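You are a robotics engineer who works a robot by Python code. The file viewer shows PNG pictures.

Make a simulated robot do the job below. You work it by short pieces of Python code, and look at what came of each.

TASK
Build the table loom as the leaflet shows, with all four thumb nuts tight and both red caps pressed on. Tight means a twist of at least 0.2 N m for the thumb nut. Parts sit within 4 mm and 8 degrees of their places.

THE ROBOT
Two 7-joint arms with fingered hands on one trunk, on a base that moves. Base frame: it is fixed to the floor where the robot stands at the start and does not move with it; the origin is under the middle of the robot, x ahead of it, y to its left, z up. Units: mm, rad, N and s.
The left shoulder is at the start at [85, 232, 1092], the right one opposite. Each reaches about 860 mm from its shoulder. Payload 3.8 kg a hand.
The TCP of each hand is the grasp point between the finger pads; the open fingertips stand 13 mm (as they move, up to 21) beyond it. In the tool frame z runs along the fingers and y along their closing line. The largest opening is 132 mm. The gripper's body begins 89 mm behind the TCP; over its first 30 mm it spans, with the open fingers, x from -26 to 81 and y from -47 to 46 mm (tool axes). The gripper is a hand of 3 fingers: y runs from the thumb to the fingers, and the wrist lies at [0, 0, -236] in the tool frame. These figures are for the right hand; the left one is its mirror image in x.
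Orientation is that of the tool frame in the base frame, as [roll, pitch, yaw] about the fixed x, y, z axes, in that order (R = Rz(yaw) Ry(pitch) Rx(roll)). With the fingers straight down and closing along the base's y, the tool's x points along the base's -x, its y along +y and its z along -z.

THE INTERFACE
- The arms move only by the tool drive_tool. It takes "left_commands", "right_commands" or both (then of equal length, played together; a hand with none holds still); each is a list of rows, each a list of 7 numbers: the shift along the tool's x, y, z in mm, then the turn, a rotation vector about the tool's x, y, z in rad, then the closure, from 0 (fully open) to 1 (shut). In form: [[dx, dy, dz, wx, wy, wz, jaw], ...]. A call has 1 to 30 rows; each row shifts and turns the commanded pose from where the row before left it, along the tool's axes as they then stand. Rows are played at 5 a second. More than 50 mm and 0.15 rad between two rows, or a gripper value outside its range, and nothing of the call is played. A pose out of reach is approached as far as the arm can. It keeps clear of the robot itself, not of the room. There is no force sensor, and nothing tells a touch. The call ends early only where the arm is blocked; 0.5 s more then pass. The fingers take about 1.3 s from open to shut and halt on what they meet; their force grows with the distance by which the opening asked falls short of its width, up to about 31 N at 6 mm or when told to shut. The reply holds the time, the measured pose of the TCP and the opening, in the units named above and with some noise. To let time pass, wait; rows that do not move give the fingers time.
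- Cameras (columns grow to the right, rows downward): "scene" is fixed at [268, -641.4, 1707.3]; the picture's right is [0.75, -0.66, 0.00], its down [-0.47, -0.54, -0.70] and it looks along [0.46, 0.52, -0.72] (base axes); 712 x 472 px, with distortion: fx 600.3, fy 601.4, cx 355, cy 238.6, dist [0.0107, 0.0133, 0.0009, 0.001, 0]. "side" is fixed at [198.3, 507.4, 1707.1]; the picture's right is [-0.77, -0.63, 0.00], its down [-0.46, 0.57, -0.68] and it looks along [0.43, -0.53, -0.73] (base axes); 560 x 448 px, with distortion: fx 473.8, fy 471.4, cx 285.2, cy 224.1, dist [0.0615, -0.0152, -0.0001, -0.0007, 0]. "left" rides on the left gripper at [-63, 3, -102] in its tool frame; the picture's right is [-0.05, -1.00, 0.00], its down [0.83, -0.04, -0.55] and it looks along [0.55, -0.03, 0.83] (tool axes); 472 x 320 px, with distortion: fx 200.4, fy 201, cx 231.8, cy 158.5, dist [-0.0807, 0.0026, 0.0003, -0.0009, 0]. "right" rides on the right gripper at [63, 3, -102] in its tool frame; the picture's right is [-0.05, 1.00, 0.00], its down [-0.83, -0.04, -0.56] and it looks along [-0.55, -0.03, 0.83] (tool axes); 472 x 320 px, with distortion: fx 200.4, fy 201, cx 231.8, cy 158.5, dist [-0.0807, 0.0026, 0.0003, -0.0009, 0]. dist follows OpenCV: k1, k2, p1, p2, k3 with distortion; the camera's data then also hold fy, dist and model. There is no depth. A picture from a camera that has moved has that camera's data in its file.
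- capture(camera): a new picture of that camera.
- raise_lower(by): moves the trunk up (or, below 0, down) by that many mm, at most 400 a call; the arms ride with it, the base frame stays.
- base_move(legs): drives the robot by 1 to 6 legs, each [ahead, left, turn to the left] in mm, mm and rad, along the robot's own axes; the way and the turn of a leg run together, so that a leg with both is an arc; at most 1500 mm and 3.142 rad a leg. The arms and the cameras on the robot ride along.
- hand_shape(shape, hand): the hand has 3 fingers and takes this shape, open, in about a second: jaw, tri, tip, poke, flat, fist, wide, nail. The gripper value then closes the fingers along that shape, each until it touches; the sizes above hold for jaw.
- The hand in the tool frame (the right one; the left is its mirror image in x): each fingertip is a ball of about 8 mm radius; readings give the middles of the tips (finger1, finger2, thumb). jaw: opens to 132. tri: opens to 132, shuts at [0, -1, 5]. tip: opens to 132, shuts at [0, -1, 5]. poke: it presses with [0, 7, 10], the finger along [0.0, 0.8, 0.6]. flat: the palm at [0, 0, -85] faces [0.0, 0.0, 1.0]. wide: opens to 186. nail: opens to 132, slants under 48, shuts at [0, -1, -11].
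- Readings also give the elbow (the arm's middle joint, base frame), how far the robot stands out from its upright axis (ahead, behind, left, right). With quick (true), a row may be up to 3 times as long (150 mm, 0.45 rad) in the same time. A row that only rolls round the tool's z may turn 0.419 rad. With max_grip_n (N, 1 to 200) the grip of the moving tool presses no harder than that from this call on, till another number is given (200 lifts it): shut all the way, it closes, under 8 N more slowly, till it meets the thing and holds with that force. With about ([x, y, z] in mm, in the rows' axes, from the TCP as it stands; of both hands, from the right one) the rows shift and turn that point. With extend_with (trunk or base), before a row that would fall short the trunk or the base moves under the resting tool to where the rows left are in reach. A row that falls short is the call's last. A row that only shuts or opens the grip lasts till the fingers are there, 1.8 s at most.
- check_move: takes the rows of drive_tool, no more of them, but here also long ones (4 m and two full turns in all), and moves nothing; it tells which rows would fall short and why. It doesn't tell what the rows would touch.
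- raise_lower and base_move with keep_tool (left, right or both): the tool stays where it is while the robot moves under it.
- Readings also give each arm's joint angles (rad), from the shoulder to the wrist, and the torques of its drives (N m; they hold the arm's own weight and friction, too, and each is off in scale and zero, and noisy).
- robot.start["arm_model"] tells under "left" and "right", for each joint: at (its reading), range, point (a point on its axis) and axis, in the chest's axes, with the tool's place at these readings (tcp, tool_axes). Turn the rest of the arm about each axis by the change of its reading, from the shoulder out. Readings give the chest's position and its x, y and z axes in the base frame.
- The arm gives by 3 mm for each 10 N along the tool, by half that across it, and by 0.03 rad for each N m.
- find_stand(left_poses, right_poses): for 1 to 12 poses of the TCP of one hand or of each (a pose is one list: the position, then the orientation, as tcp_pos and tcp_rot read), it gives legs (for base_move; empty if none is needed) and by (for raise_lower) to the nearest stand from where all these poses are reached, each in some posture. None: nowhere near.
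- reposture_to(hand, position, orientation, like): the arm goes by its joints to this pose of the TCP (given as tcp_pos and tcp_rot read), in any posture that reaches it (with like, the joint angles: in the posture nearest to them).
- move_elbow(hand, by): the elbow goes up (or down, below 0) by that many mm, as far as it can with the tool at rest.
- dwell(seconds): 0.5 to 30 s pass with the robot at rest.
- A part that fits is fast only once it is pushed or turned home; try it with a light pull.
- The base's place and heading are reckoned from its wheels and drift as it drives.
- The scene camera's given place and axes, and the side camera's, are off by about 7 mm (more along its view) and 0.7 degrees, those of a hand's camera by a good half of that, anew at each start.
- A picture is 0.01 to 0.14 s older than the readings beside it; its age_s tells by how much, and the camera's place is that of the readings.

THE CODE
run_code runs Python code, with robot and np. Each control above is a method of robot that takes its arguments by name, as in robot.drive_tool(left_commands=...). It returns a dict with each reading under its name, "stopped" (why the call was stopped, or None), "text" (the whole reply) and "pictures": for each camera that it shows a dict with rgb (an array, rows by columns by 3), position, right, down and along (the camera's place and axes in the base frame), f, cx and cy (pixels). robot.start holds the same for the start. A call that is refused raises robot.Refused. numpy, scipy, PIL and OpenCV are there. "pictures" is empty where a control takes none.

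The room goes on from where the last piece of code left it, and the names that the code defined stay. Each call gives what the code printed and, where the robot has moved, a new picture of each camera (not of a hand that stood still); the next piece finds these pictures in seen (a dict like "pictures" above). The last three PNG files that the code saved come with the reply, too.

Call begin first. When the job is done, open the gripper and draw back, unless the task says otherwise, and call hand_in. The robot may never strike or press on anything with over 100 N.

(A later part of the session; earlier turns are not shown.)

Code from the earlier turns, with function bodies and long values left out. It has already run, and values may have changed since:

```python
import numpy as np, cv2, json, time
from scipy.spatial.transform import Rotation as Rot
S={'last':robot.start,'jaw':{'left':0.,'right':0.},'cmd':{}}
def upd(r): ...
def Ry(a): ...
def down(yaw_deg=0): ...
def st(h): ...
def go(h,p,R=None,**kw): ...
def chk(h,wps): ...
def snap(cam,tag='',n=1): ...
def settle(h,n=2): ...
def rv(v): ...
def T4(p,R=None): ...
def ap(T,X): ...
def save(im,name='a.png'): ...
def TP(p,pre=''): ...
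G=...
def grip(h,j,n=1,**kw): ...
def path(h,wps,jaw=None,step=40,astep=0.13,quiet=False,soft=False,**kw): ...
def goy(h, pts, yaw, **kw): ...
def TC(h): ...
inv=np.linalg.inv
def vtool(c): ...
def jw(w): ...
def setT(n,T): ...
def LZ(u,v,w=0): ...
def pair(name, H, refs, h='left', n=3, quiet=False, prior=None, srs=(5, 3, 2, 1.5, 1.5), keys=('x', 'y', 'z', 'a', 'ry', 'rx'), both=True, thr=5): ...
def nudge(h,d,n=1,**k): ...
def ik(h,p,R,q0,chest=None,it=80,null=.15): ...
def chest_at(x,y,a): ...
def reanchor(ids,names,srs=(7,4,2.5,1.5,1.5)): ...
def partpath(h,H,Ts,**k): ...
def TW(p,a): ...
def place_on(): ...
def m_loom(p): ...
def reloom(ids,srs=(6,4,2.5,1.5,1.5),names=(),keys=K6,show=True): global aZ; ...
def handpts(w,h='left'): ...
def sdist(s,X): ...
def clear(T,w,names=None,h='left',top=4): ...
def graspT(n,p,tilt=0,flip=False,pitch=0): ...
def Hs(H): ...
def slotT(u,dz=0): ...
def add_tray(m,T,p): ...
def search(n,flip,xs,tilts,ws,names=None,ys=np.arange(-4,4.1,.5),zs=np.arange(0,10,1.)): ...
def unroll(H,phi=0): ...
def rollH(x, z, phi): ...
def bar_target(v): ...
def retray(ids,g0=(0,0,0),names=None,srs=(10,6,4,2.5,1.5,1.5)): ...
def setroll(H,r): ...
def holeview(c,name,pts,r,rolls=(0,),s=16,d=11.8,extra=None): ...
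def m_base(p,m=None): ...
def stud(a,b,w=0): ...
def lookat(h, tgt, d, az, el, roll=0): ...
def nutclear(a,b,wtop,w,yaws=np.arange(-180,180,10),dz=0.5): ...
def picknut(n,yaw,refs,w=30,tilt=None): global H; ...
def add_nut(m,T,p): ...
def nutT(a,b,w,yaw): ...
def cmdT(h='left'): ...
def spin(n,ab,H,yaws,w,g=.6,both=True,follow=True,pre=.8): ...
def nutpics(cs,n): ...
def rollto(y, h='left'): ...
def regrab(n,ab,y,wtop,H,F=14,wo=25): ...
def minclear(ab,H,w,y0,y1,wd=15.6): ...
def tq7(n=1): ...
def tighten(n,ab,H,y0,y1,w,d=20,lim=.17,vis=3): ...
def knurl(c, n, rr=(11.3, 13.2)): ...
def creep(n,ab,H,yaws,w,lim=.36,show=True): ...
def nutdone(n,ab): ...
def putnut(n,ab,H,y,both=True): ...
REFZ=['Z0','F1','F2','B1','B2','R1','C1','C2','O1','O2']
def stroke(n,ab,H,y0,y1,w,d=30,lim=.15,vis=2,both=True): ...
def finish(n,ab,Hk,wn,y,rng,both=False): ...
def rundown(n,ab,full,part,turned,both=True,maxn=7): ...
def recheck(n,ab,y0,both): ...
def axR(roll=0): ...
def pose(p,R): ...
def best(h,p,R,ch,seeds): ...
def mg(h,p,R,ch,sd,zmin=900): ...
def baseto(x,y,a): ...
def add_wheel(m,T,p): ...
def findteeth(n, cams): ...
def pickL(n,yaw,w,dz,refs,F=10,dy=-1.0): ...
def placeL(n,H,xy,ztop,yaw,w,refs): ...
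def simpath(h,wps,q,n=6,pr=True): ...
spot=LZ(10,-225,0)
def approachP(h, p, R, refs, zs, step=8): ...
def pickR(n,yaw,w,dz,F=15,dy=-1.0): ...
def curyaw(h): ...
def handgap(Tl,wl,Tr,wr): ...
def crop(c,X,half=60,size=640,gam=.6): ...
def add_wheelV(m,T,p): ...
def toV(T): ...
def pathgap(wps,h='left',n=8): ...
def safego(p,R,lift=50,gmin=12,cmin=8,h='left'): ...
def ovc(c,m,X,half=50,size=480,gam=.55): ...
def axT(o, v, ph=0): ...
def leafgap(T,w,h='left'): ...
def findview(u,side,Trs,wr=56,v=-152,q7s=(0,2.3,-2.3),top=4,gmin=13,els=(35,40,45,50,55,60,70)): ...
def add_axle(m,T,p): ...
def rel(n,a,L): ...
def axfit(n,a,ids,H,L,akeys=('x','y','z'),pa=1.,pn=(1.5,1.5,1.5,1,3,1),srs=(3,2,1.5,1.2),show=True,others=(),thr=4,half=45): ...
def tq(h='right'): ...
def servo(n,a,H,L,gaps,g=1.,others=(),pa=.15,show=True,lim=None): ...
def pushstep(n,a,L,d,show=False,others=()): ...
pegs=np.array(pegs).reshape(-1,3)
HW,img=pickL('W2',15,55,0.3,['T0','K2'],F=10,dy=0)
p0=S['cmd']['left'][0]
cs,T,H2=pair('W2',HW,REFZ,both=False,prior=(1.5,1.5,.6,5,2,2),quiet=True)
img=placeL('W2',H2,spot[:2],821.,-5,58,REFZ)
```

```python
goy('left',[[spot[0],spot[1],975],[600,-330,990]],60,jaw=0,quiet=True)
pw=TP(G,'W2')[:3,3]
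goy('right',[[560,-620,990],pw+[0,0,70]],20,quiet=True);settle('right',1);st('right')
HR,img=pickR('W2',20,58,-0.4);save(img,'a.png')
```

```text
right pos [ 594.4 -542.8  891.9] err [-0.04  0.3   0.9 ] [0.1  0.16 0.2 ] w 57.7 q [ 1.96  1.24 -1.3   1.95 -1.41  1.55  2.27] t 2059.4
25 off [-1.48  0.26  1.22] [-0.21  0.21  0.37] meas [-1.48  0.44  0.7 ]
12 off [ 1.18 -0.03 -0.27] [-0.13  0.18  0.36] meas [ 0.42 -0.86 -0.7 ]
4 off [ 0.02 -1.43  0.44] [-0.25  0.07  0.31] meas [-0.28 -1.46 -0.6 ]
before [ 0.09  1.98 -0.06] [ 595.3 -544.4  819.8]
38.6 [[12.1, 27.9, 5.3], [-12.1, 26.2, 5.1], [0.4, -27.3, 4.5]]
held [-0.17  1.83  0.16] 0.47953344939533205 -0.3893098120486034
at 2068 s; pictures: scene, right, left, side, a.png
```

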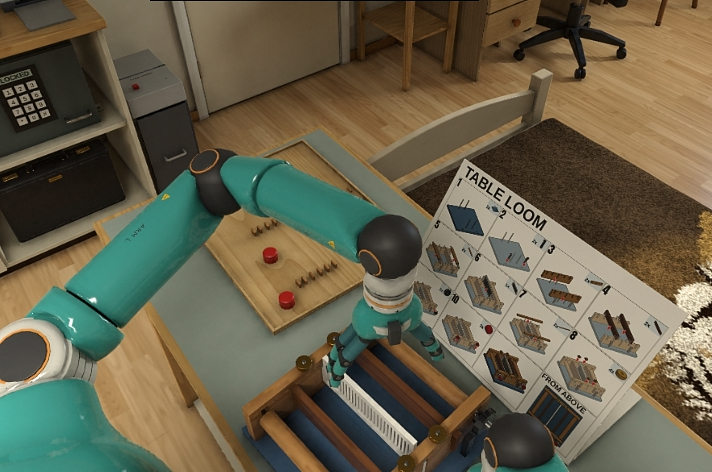

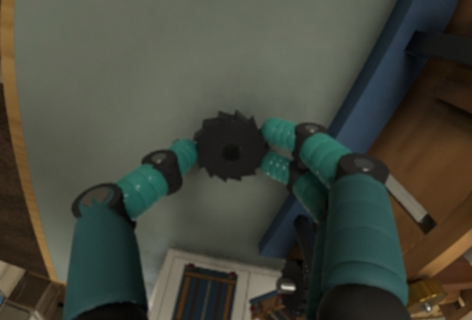

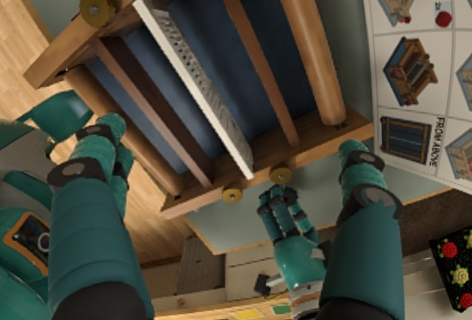

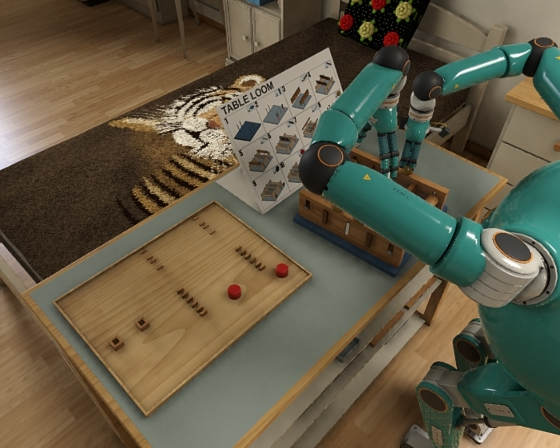

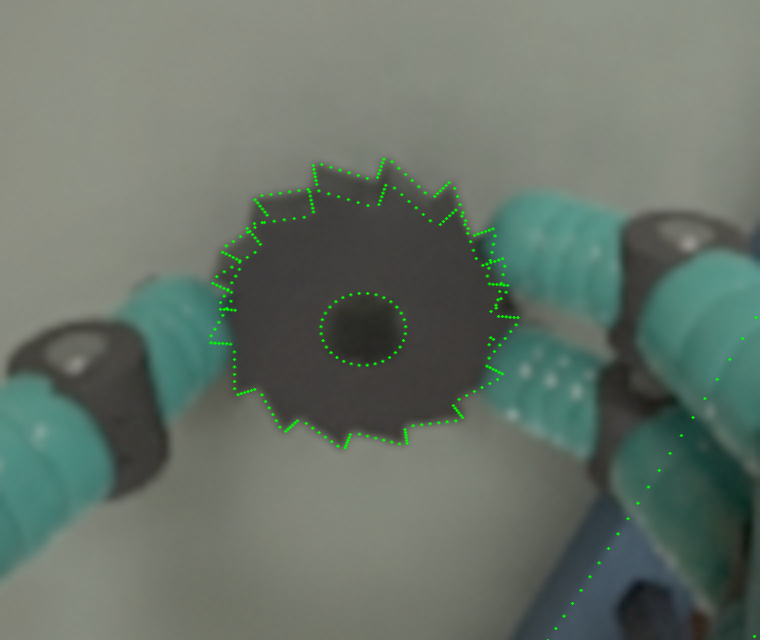

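```python
def tohoriz(roll=-8):
    go('right',LZ(10,-235,150),down(20),quiet=True)
    go('right',LZ(10,-235,150),axR(roll),quiet=True,astep=.1);settle('right',1)
    dz=1095-S['last']['right_elbow'][2]
    if dz>15: upd(robot.move_elbow(hand='right',by=float(dz)))
    st('right');print(S['last']['right_elbow'])
tohoriz()
setT('V2',toV(cmdT('right')@HR));HV=inv(cmdT('right'))@TP(G,'V2');ph=G['V2ry']
def aT(a,v,ph=0):
    T=TP(G,a);return T@T4([0,v-ap(inv(TP(G,'Z0')),T[:3,3])[1],0],Ry(np.radians(ph)))
Tt=aT('A2',-180,ph)@inv(HV);print(Tt[:3,3],np.degrees(Rot.from_matrix(axR().T@Tt[:3,:3]).as_rotvec()))
for v in(-153,-151,-149): print(v,clear(aT('A2',v,ph)@inv(HV),46,h='right',top=2))
w=[(Tt[:3,3]+[0,-20,70],Tt[:3,:3]),(Tt[:3,3]+[0,-5,25],Tt[:3,:3])];print(pathgap(w,'right'));chk('right',w+[(Tt[:3,3],Tt[:3,:3])])
path('right',w,step=25);print(S['last']['right_elbow'])
Trs=[aT('A2',v,ph)@inv(HV) for v in(-180,-150)]
VA=findview(-119.5,1,Trs);VB=findview(-119.5,-1,Trs)
```

```text
right pos [ 592.7 -551.3  968.5] err [ 0.33  0.95 -0.5 ] [ 0.08 -0.18  0.18] w 38.7 q [ 1.62  1.53 -1.51  1.62  0.25  1.27  2.53] t 2076.3
[333.7, -854.9, 1094.4]
[ 460.58 -499.61  865.53] [-0.01 -0.44 -8.  ]
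-153 [(2.0, 'P1', 'finger'), (5.0, 'floor', '')]
-151 [(0.0, 'P1', 'finger'), (5.0, 'floor', '')]
-149 [(-1.9, 'P1', 'finger'), (5.0, 'floor', '')]
((168.2, 'thumb', 'finger'), (35.2, 'O2', 'finger'))
every row is in reach
right fingertips at the last pose, as now bent (base frame): [[486.0, -494.0, 880.0], [488.0, -494.0, 857.0], [433.0, -496.0, 861.0]]
right pos [ 460.8 -504.   891. ] err [0.22 0.61 0.47] [ 0.22 -0.    0.19] w 38.7 q [ 1.36  1.66 -1.56  2.07  0.25  1.02  2.17] t 2078.4
[281.4, -874.0, 1088.9]
239 (-150, 40, 0, 190, 44) [ 511. -444.  906.] [ 2.19  0.61 -1.39  1.69 -1.14  1.35  0.52] 0.66
254 (-180, 40, 20, 210, 40) [ 533. -453.  919.] [ 2.35  0.49 -1.57  1.43 -0.93  1.44 -0.17] 0.57
255 (-150, 45, 0, 190, 49) [ 508. -446.  911.] [ 2.24  0.58 -1.41  1.71 -1.18  1.37  0.59] 0.64
255 (-165, 40, 0, 210, 41) [ 531. -454.  919.] [ 2.35  0.54 -1.57  1.5  -0.94  1.35  0.1 ] 0.62
213 (-15, 40, 0, 175, 41) [ 419. -458.  896.] [ 2.42  0.35 -1.43  2.08 -1.56  1.43 -2.66] 0.34
218 (0, 35, 0, 190, 35) [ 402. -470.  901.] [ 2.51  0.22 -1.44  2.01 -1.52  1.51 -2.34] 0.46
220 (-15, 40, 20, 175, 41) [ 418. -438.  896.] [ 2.41  0.4  -1.43  2.15 -1.57  1.43 -2.64] 0.36
220 (0, 35, 20, 190, 35) [ 401. -450.  901.] [ 2.5   0.26 -1.44  2.09 -1.53  1.51 -2.31] 0.43
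at 2078 s; pictures: scene, right, side
```

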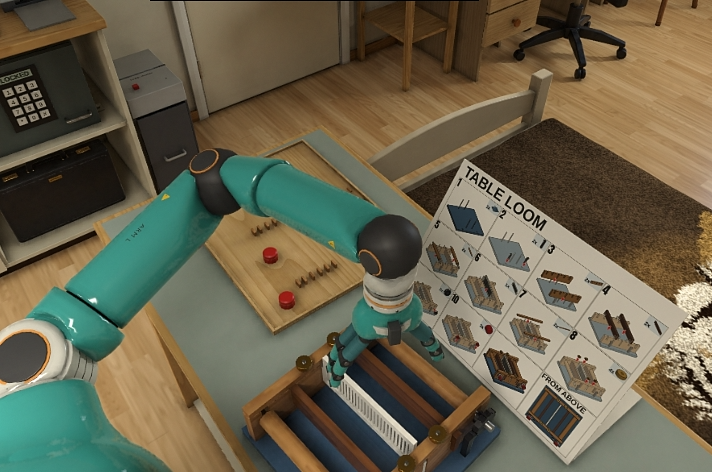

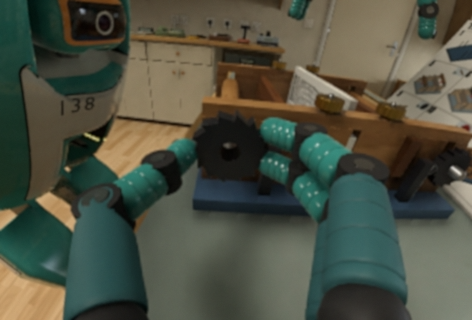

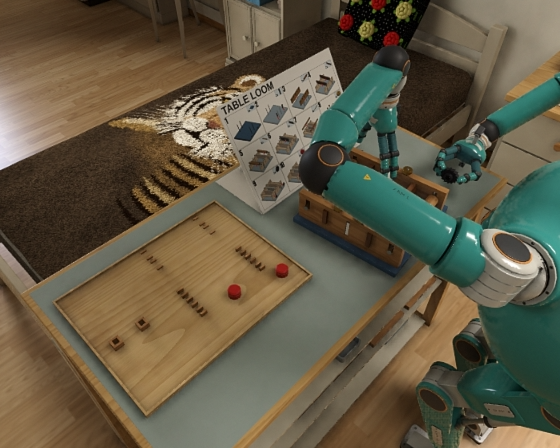

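```python
go('right',Tt[:3,3],Tt[:3,:3],step=8)
VT=lookat('left',LZ(-119.5,-155,46),190,-90,80);print(handgap(T4(*VT),131,cmdT('right'),46))
safego(*VT);iA=snap('left','A',4)['id'];st('left')
safego(*VA[0]);iB=snap('left','B',4)['id'];iR=snap('right','R',4)['id'];st('left');st('right')
cs,H2=axfit('V2','A2',[iA,iB,iR],HV,18,others=['V1'])
```

```text
right pos [ 460.4 -498.2  867.6] err [-0.18  1.41  2.07] [0.18 0.06 0.18] w 38.7 q [ 1.38  1.61 -1.64  2.04  0.26  1.02  2.1 ] t 2079.5
(54.9, 'thumb', 'finger')
left pos [ 465.3 -458.6  933.8] err [ 2.33 -1.08  1.24] [-0.31 -0.36 -0.45] w 132.3 q [ 2.5   0.18 -1.51  1.4  -1.07  1.78  1.74] t 2081.3
left pos [ 512.5 -444.2  906.4] err [1.47 0.27 0.52] [ 0.06 -0.25 -0.28] w 132.3 q [ 2.06  0.57 -1.25  1.68 -1.25  1.46  0.55] t 2084.0
right pos [ 460.3 -497.9  867.8] err [-0.28  1.71  2.27] [0.13 0.06 0.35] w 38.7 q [ 1.36  1.58 -1.65  2.01  0.27  1.02  2.08] t 2084.0
mouth vs axle end [ -1.53 -11.26   2.03] tilt [-1.27 -0.8 ] | axle [-118.76 -149.57   46.42] | face v -178.83 | in hand [ 0.04  1.43 -0.19]
at 2084 s; pictures: scene, right, left, side, a.png
```

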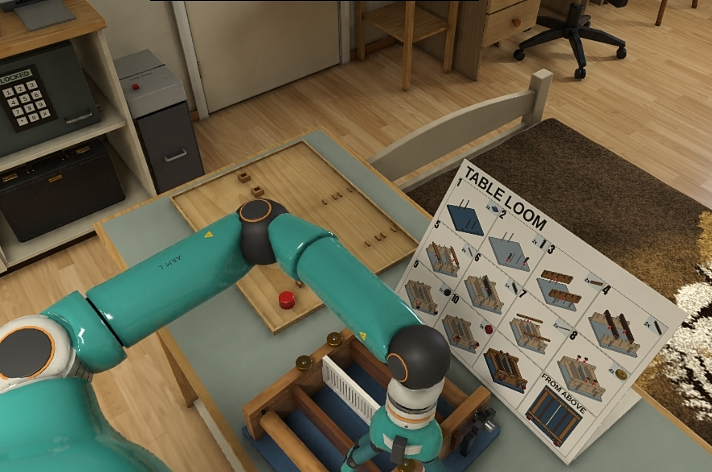

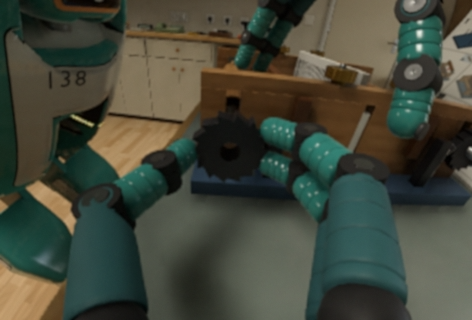

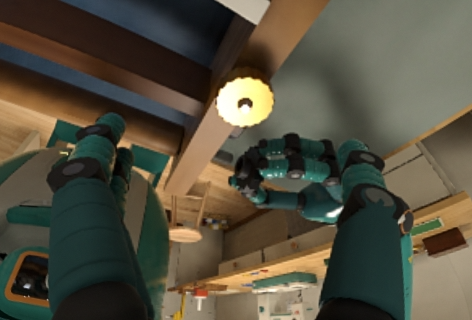

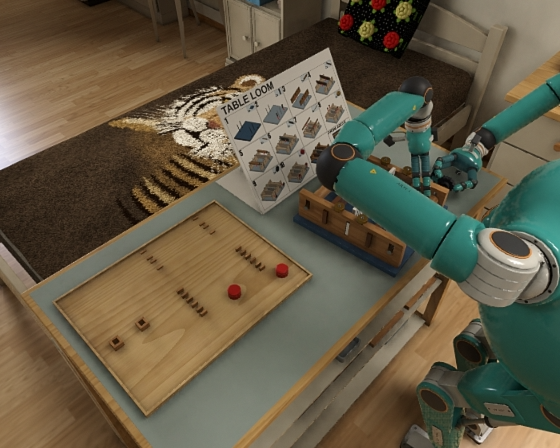

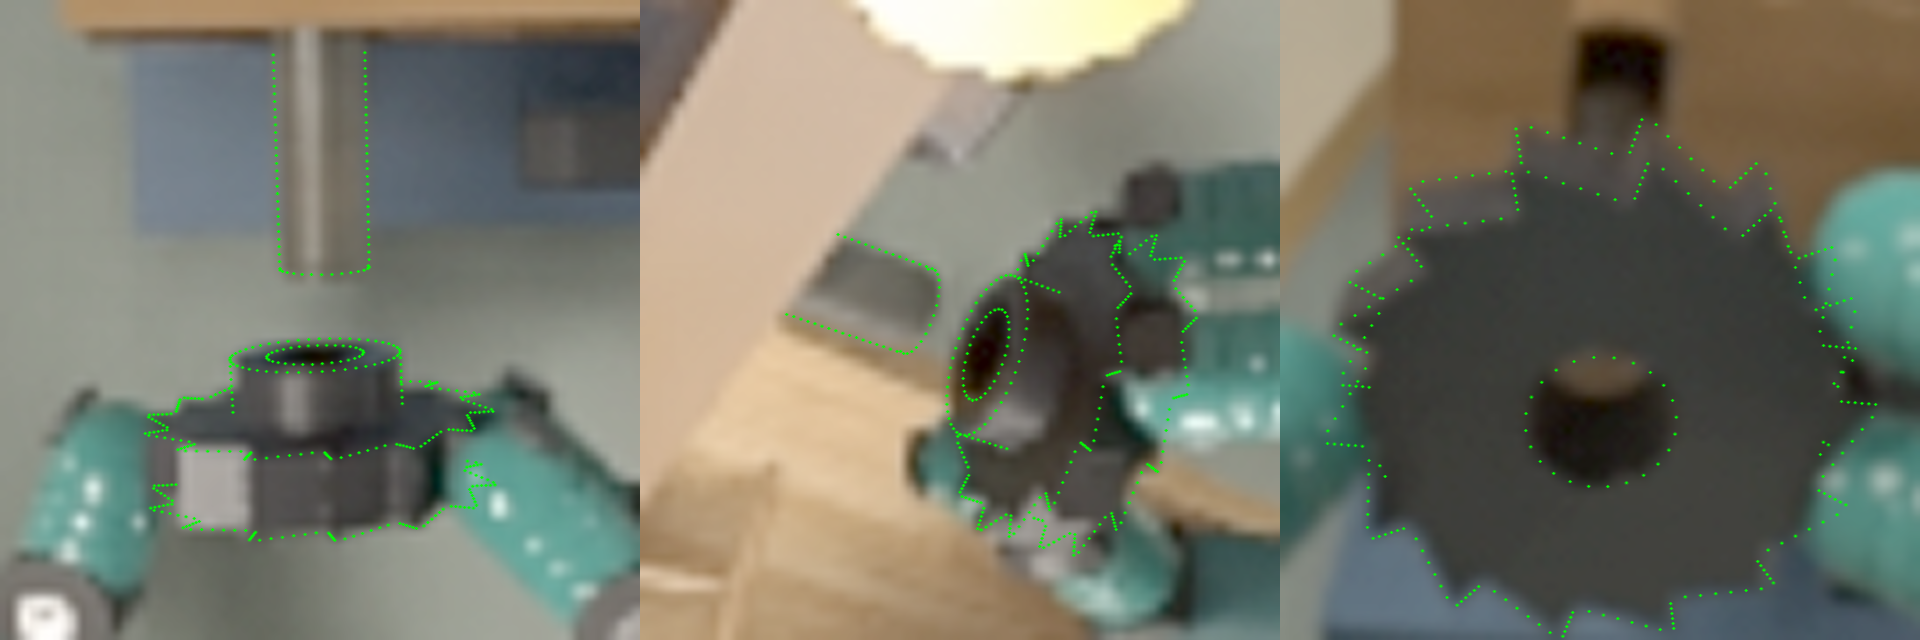

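```python
HV=H2
def untilt(n,a,L,g=.8,d=(0,0,0)):
    Tn=TP(G,n);r=rv(g*np.cross(Tn[:3,1],TP(G,a)[:3,1]));m=ap(Tn,[0,L,0]);p,R=S['cmd']['right']
    go('right',m+r@(p-m)+TP(G,a)[:3,:3]@np.array(d,float),r@R,quiet=True);settle('right',2)
untilt('V2','A2',18,d=(1.5,1.5,-2))
ids=[snap('left','B',3)['id'],snap('right','R',3)['id']]
cs,H2=axfit('V2','A2',ids,HV,18,pa=.15,pn=(1,1,1,.4,1,.4),show=False)
cs,H2=servo('V2','A2',HV,18,[-7,-4.5,-2.],g=.8)
```

```text
mouth vs axle end [ 0.86 -8.8  -0.34] tilt [-0.1  -0.57] | axle [-118.78 -149.57   46.43] | face v -176.37 | in hand [ 0.28  1.46 -0.16]
-7 tq [9.21 6.42 4.16 1.18] mouth vs axle end [-0.06 -6.89 -0.55] tilt [-0.14 -0.49] | axle [-118.79 -149.56   46.43] | face v -174.45 | in hand [-0.06  1.46  0.16]
-4.5 tq [8.93 6.17 4.04 1.04] mouth vs axle end [ 0.12 -5.37  0.37] tilt [-0.19 -0.56] | axle [-118.8  -149.59   46.46] | face v -172.96 | in hand [-0.05  1.49  0.14]
-2.0 tq [9.   6.43 4.12 1.51] mouth vs axle end [-0.41 -2.21 -0.71] tilt [-0.02 -0.54] | axle [-118.81 -149.56   46.46] | face v -169.77 | in hand [-0.15  1.48  0.33]
at 2088 s; pictures: scene, right, side, a.png
```

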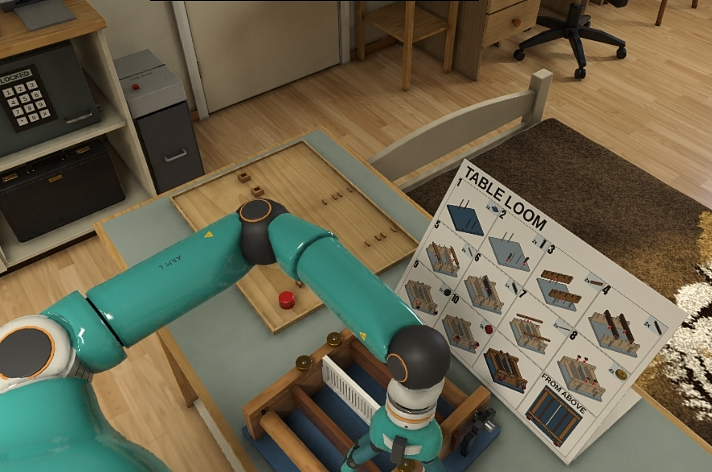

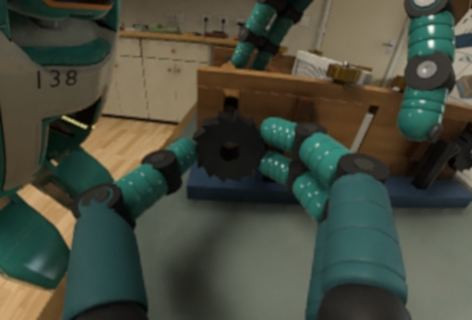

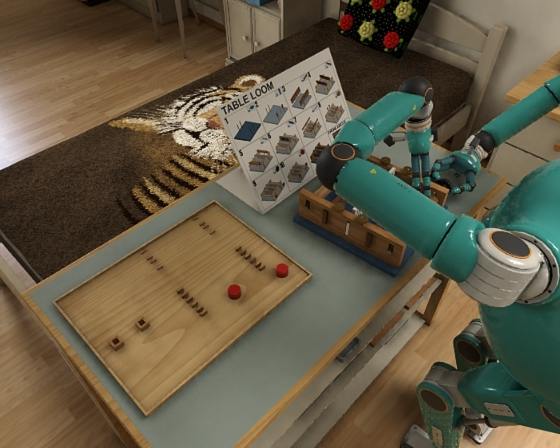

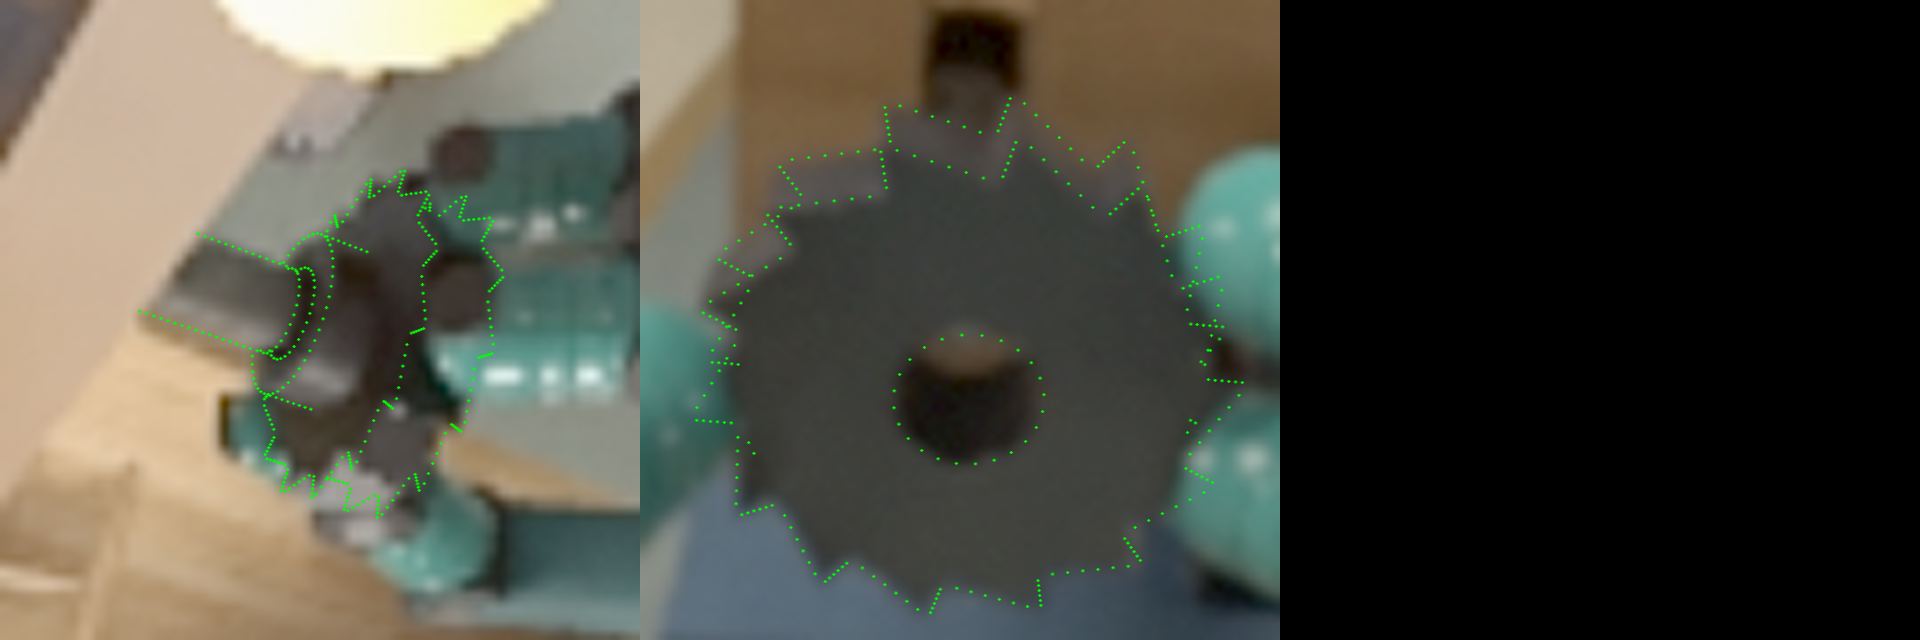

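```python
cs,H2=servo('V2','A2',HV,18,[1.5,4.5,7.5],g=.6,lim=1.2,pa=.1)
```

```text
1.5 tq [8.98 6.28 4.11 1.33] mouth vs axle end [-0.44  1.41 -0.57] tilt [-0.18 -0.23] | axle [-118.81 -149.56   46.46] | face v -166.16 | in hand [-0.02  1.48 -0.4 ]
4.5 tq [8.63 6.18 3.99 1.37] mouth vs axle end [-0.24  4.42  0.37] tilt [-0.29 -0.35] | axle [-118.8  -149.56   46.45] | face v -163.15 | in hand [-0.06  1.47 -0.51]
7.5 tq [9.39 6.55 4.42 1.4 ] mouth vs axle end [0.02 7.78 0.36] tilt [-0.46 -0.46] | axle [-118.79 -149.56   46.43] | face v -159.78 | in hand [ 0.25  1.82 -0.01]
at 2092 s; pictures: scene, right, side, a.png
```

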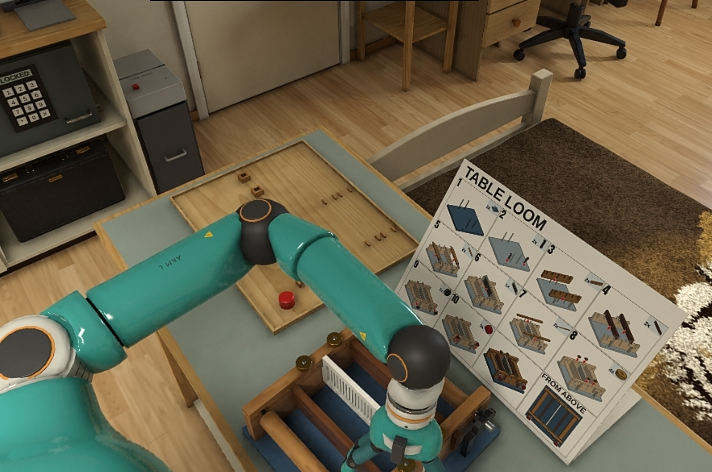

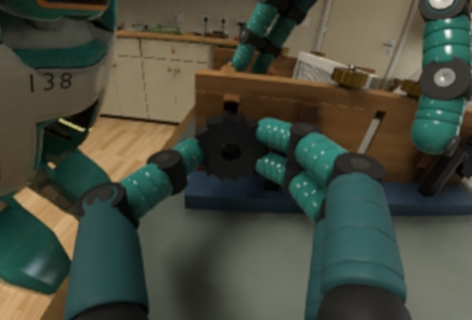

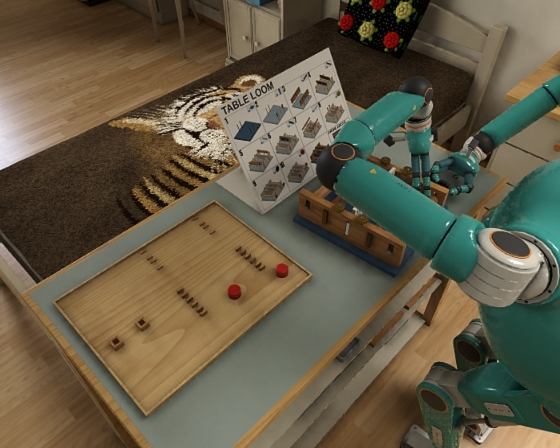

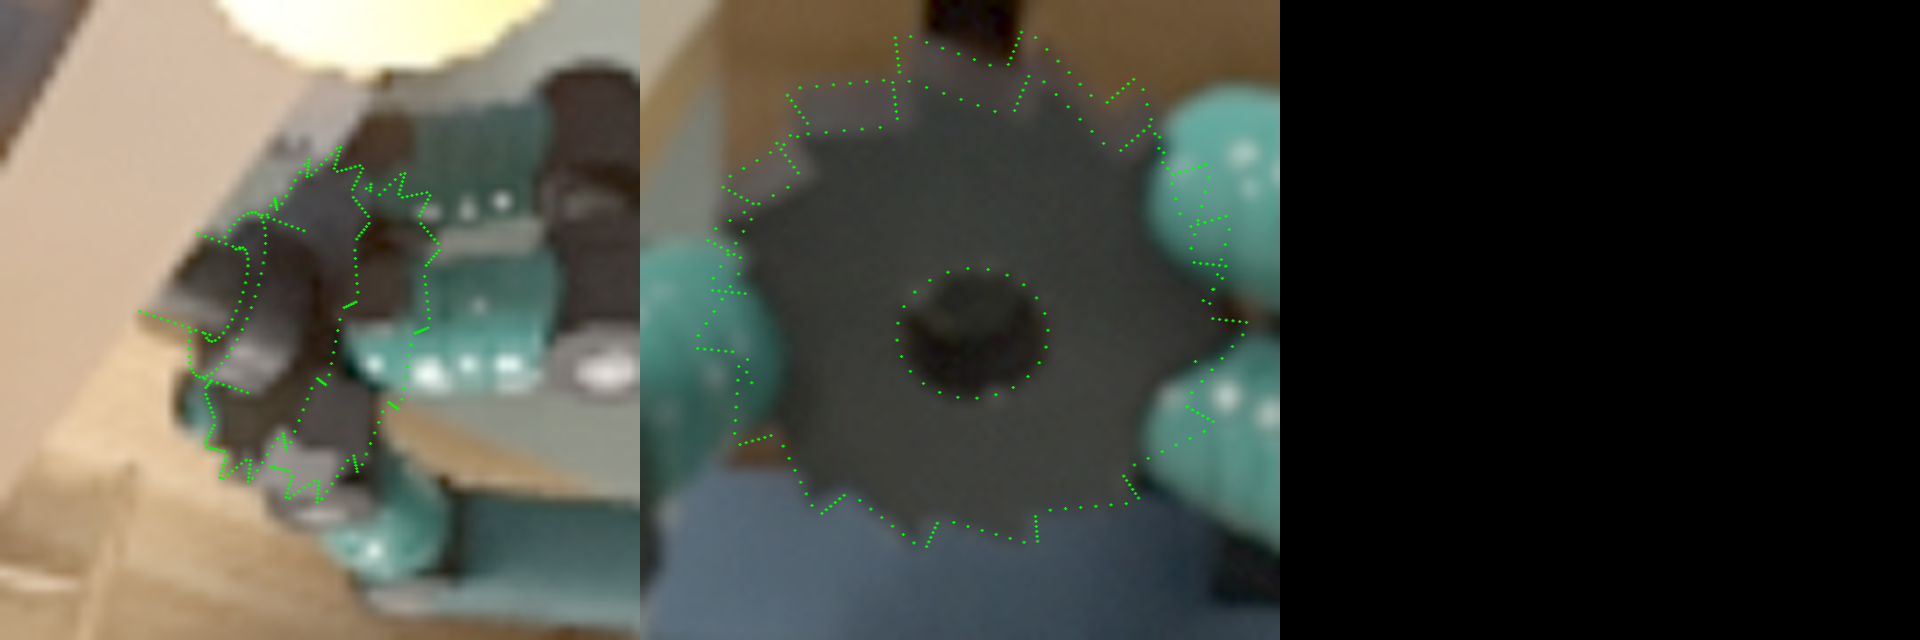

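```python
cs,H2=servo('V2','A2',HV,18,[11,13,15],g=.3,lim=1.2,pa=.1)
print(clear(vtool(cs[-1]),46,h='right'))
```

```text
11 tq [9.16 6.08 4.18 1.33] mouth vs axle end [ 0.1  12.07  0.53] tilt [-0.4  -0.51] | axle [-118.79 -149.56   46.43] | face v -155.49 | in hand [0.39 1.19 0.84]
13 tq [9.1  6.7  3.92 1.48] mouth vs axle end [ 0.05 13.35 -0.18] tilt [-0.32 -0.52] | axle [-118.78 -149.56   46.42] | face v -154.21 | in hand [0.67 1.39 0.54]
15 tq [9.55 5.89 4.23 1.61] mouth vs axle end [ 0.75 14.63  0.45] tilt [-0.37 -0.52] | axle [-118.77 -149.56   46.41] | face v -152.93 | in hand [0.29 2.01 0.37]
[(2.4, 'P1', 'finger'), (2.8, 'floor', ''), (17.7, 'O2', 'thumb'), (18.7, 'O2', 'finger')]
at 2096 s; pictures: scene, right, side, a.png
```

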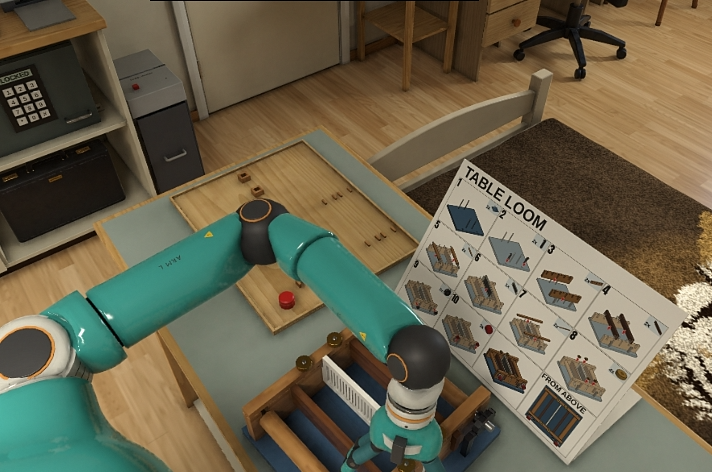

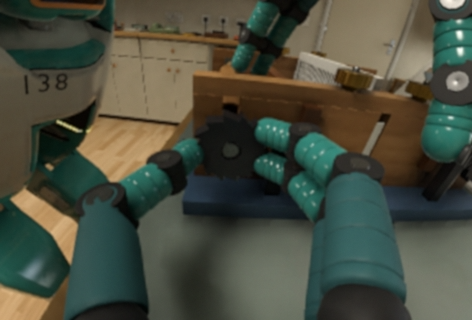

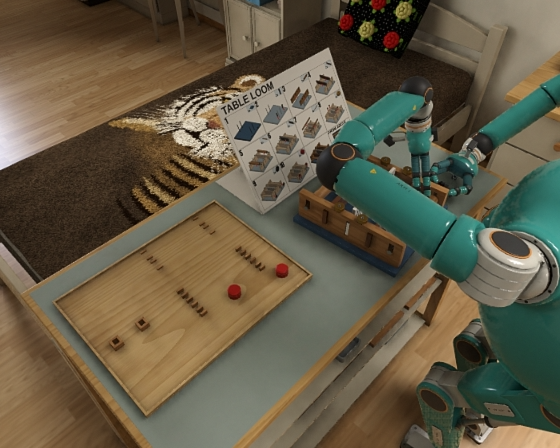

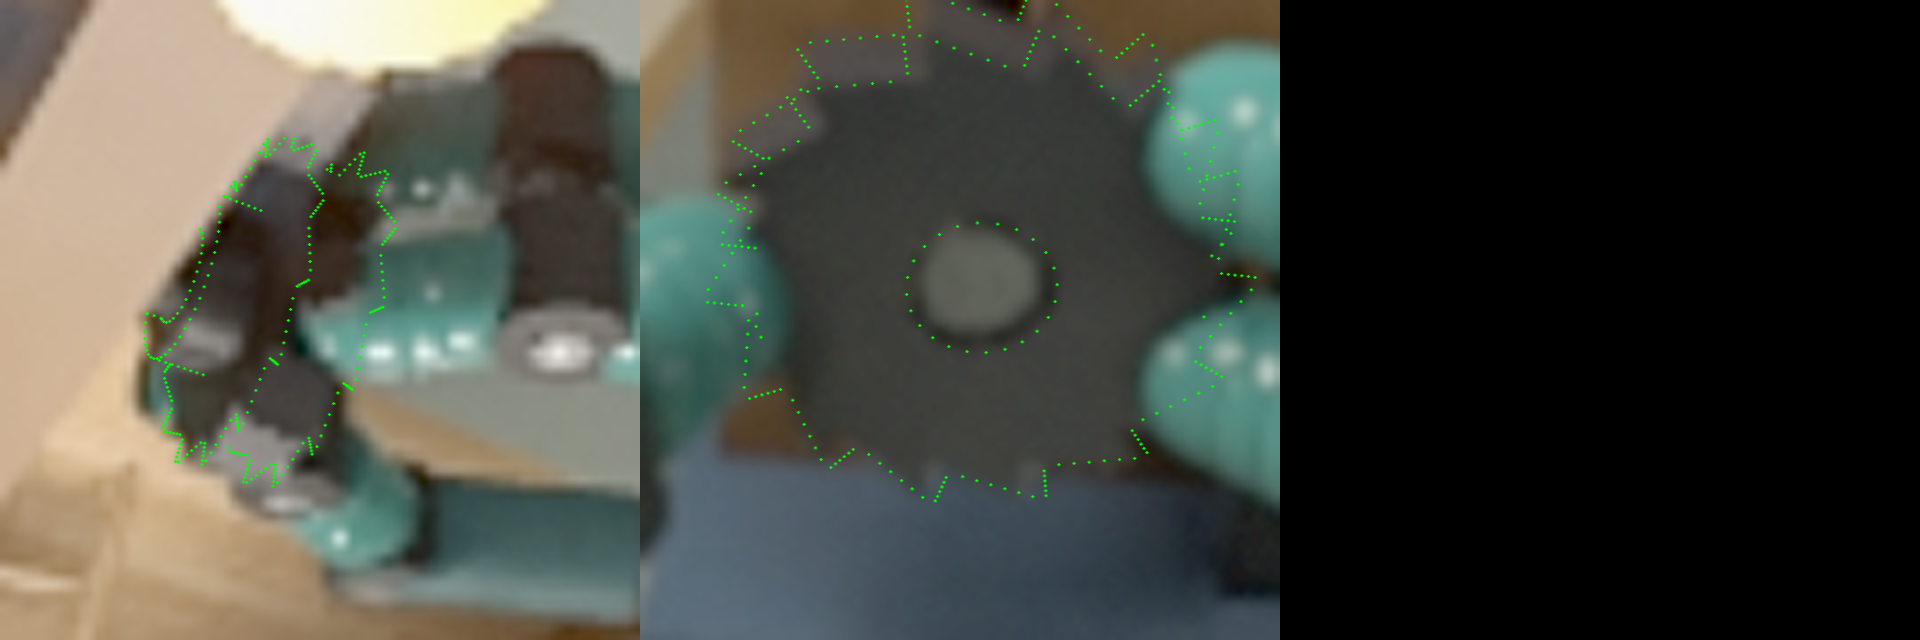

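```python
RA=TP(G,'A2')[:3,:3]
nudge('right',RA@np.array([0,1.3,0]),1);settle('right',2);print(tq()[:4])
grip('right',jw(54),1,max_grip_n=6);settle('right',1)
nudge('right',RA@np.array([0,-20,0]),4);settle('right',1)
VT2=lookat('left',LZ(-119.5,-146,46),195,-135,80);print(handgap(T4(*VT2),131,aT('A2',-150,ph)@inv(HV),46),clear(T4(*VT2),131,top=2),ik('left',*VT2,S['last']['left_joint angles'])[1:3])
safego(*VT2)
ids=[snap('left','B',3)['id'],snap('right','R',3)['id']]
cs,H2=axfit('V2','A2',ids,None,18,pa=.1,pn=(1,2,1,1,5,1))
```

```text
[9.49 6.42 4.22 1.3 ]
(30.0, 'thumb', 'finger') [(27.0, 'C2', 'finger'), (38.6, 'F1', 'finger')] (True, np.float64(0.38729389096842204))
mouth vs axle end [ 0.95 16.44 -0.46] tilt [-0.06 -0.82] | axle [-118.77 -149.56   46.41] | face v -151.12 | in hand [ 0.29  0.79 21.67]
at 2102 s; pictures: scene, right, left, side, a.png
```

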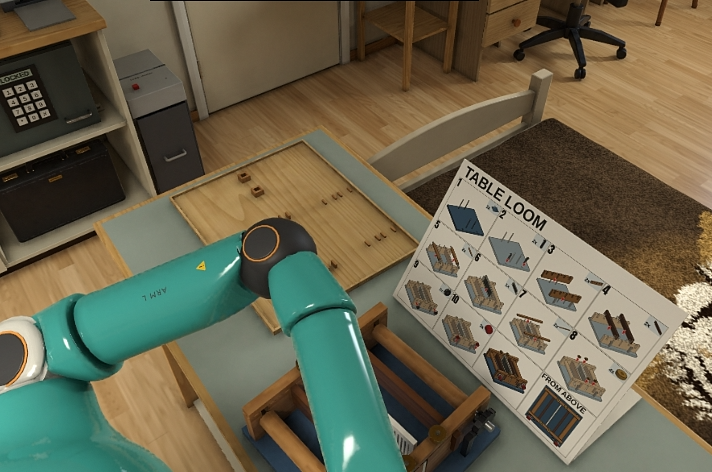

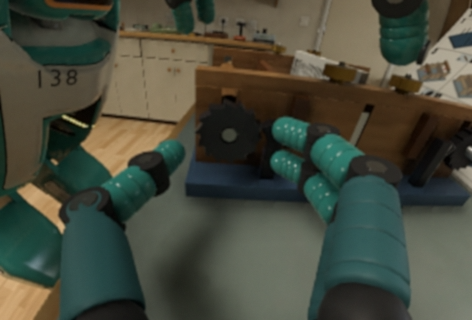

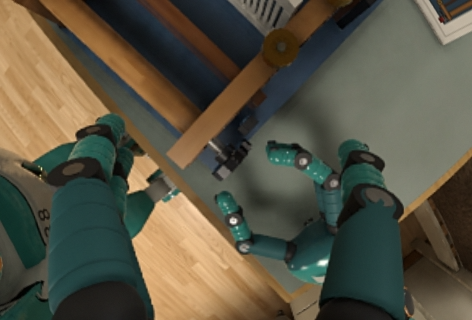

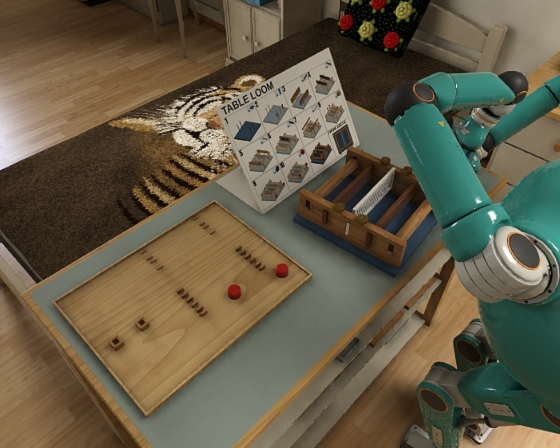

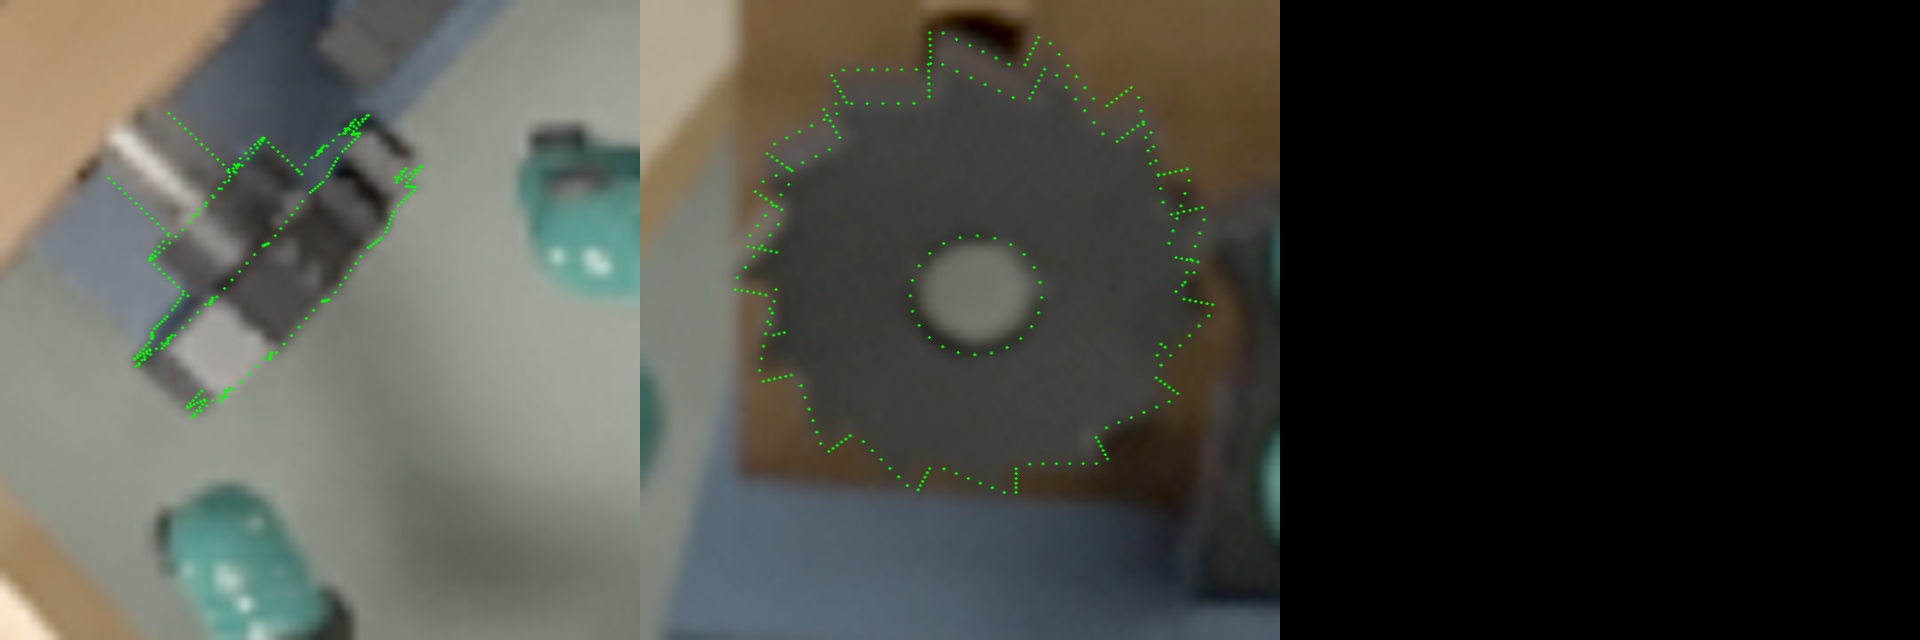

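```python
grip('right',jw(11),1,max_grip_n=30);settle('right',1);print(S['last']['right_fingertips'])
pushstep('V2','A2',18,[-2,5.5,0]);pushstep('V2','A2',18,[0,4,0]);pushstep('V2','A2',18,[0,4,0]);pushstep('V2','A2',18,[0,3,0],True);
```

```text
[[11.2, 13.1, 5.3], [-11.8, 13.8, 4.5], [0.3, -14.1, 4.1]]
tip v -154.9 face v -150.98 axle in tool [ 0.4  2.1 18.3] tq [9.32 6.58 4.12 0.91] lag [ 2.2 -1.2 -1.2] cam [0.2 0.7 0.8] [0.3, -14.1, 4.1]
tip v -150.4 face v -150.58 axle in tool [ 0.3  2.9 13.8] tq [8.98 6.71 4.18 1.25] lag [ 0.4 -0.6  0.2] cam [0.4 0.7 0.6] [0.3, -14.1, 4.1]
tip v -146.9 face v -147.11 axle in tool [-0.2  2.9 10.3] tq [9.02 6.33 3.82 1.54] lag [ 0.7 -0.3  0.2] cam [0.5 0.2 0.1] [0.3, -14.1, 4.1]
tip v -143.4 face v -142.90 axle in tool [2.2 3.8 7. ] tq [8.91 5.99 4.15 1.38] lag [-0.3 -0.8 -1.9] cam [0.2 0.8 0.9] [0.3, -14.1, 4.1]
at 2109 s; pictures: scene, right, side, a.png
```

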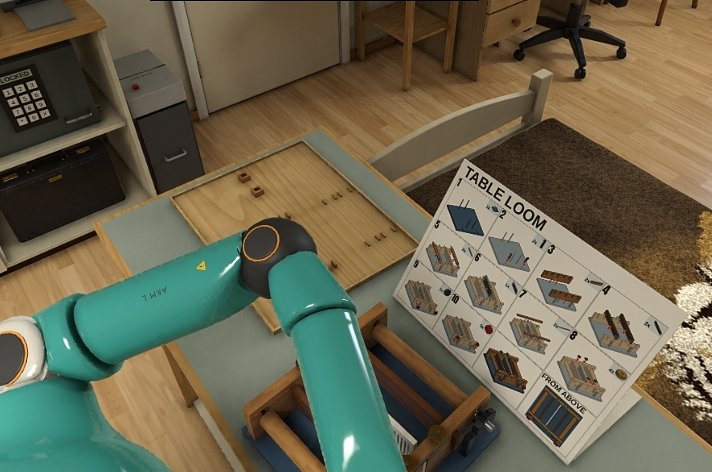

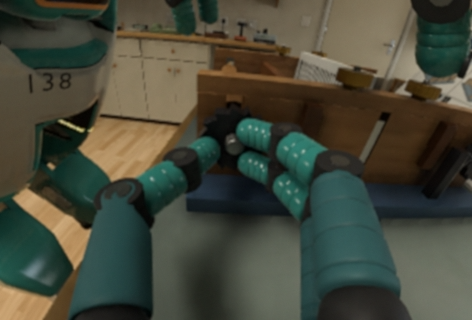

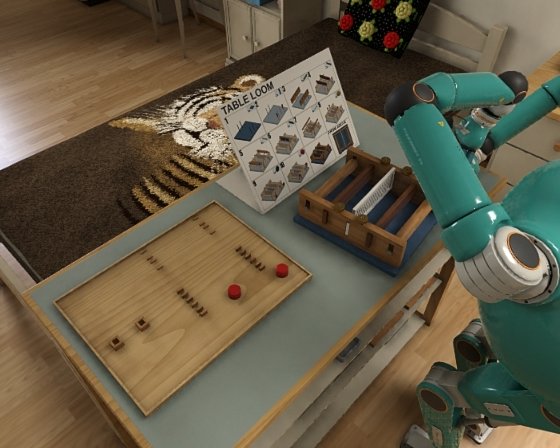

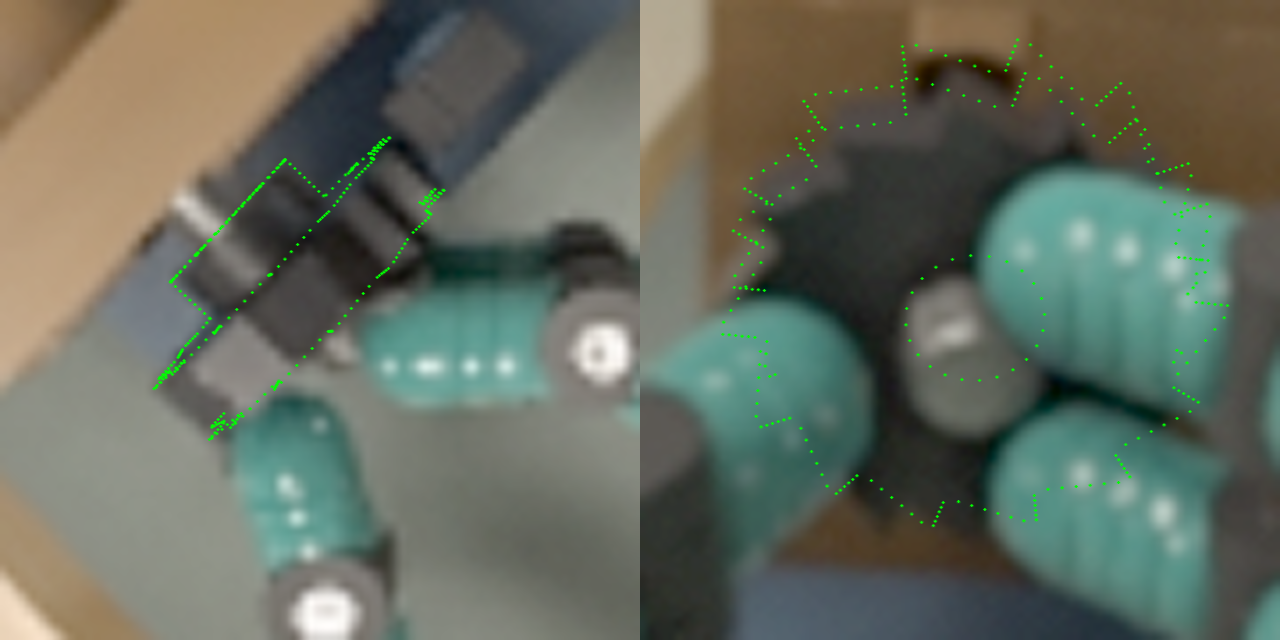

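```python
pushstep('V2','A2',18,[1.2,3,1]);pushstep('V2','A2',18,[0,2.2,0]);pushstep('V2','A2',18,[0,1.6,0],True);
```

```text
tip v -140.0 face v -139.89 axle in tool [-0.2  1.9  3.5] tq [8.78 6.4  3.96 1.39] lag [ 0.1 -0.8 -0.7] cam [0.2 0.8 0.8] [0.3, -14.1, 4.1]
tip v -137.9 face v -137.23 axle in tool [0.3 2.2 1.4] tq [8.87 6.09 4.09 1.32] lag [-0.1  0.  -0.7] cam [0.2 0.9 0.9] [0.3, -14.1, 4.1]
tip v -137.8 face v -137.08 axle in tool [0.3 2.  1.3] tq [9.11 4.91 4.27 2.21] lag [ 0.4 -2.1 -0.9] cam [-0.1  1.1  0.8] [0.3, -14.1, 4.1]
at 2112 s; pictures: scene, right, side, a.png
```

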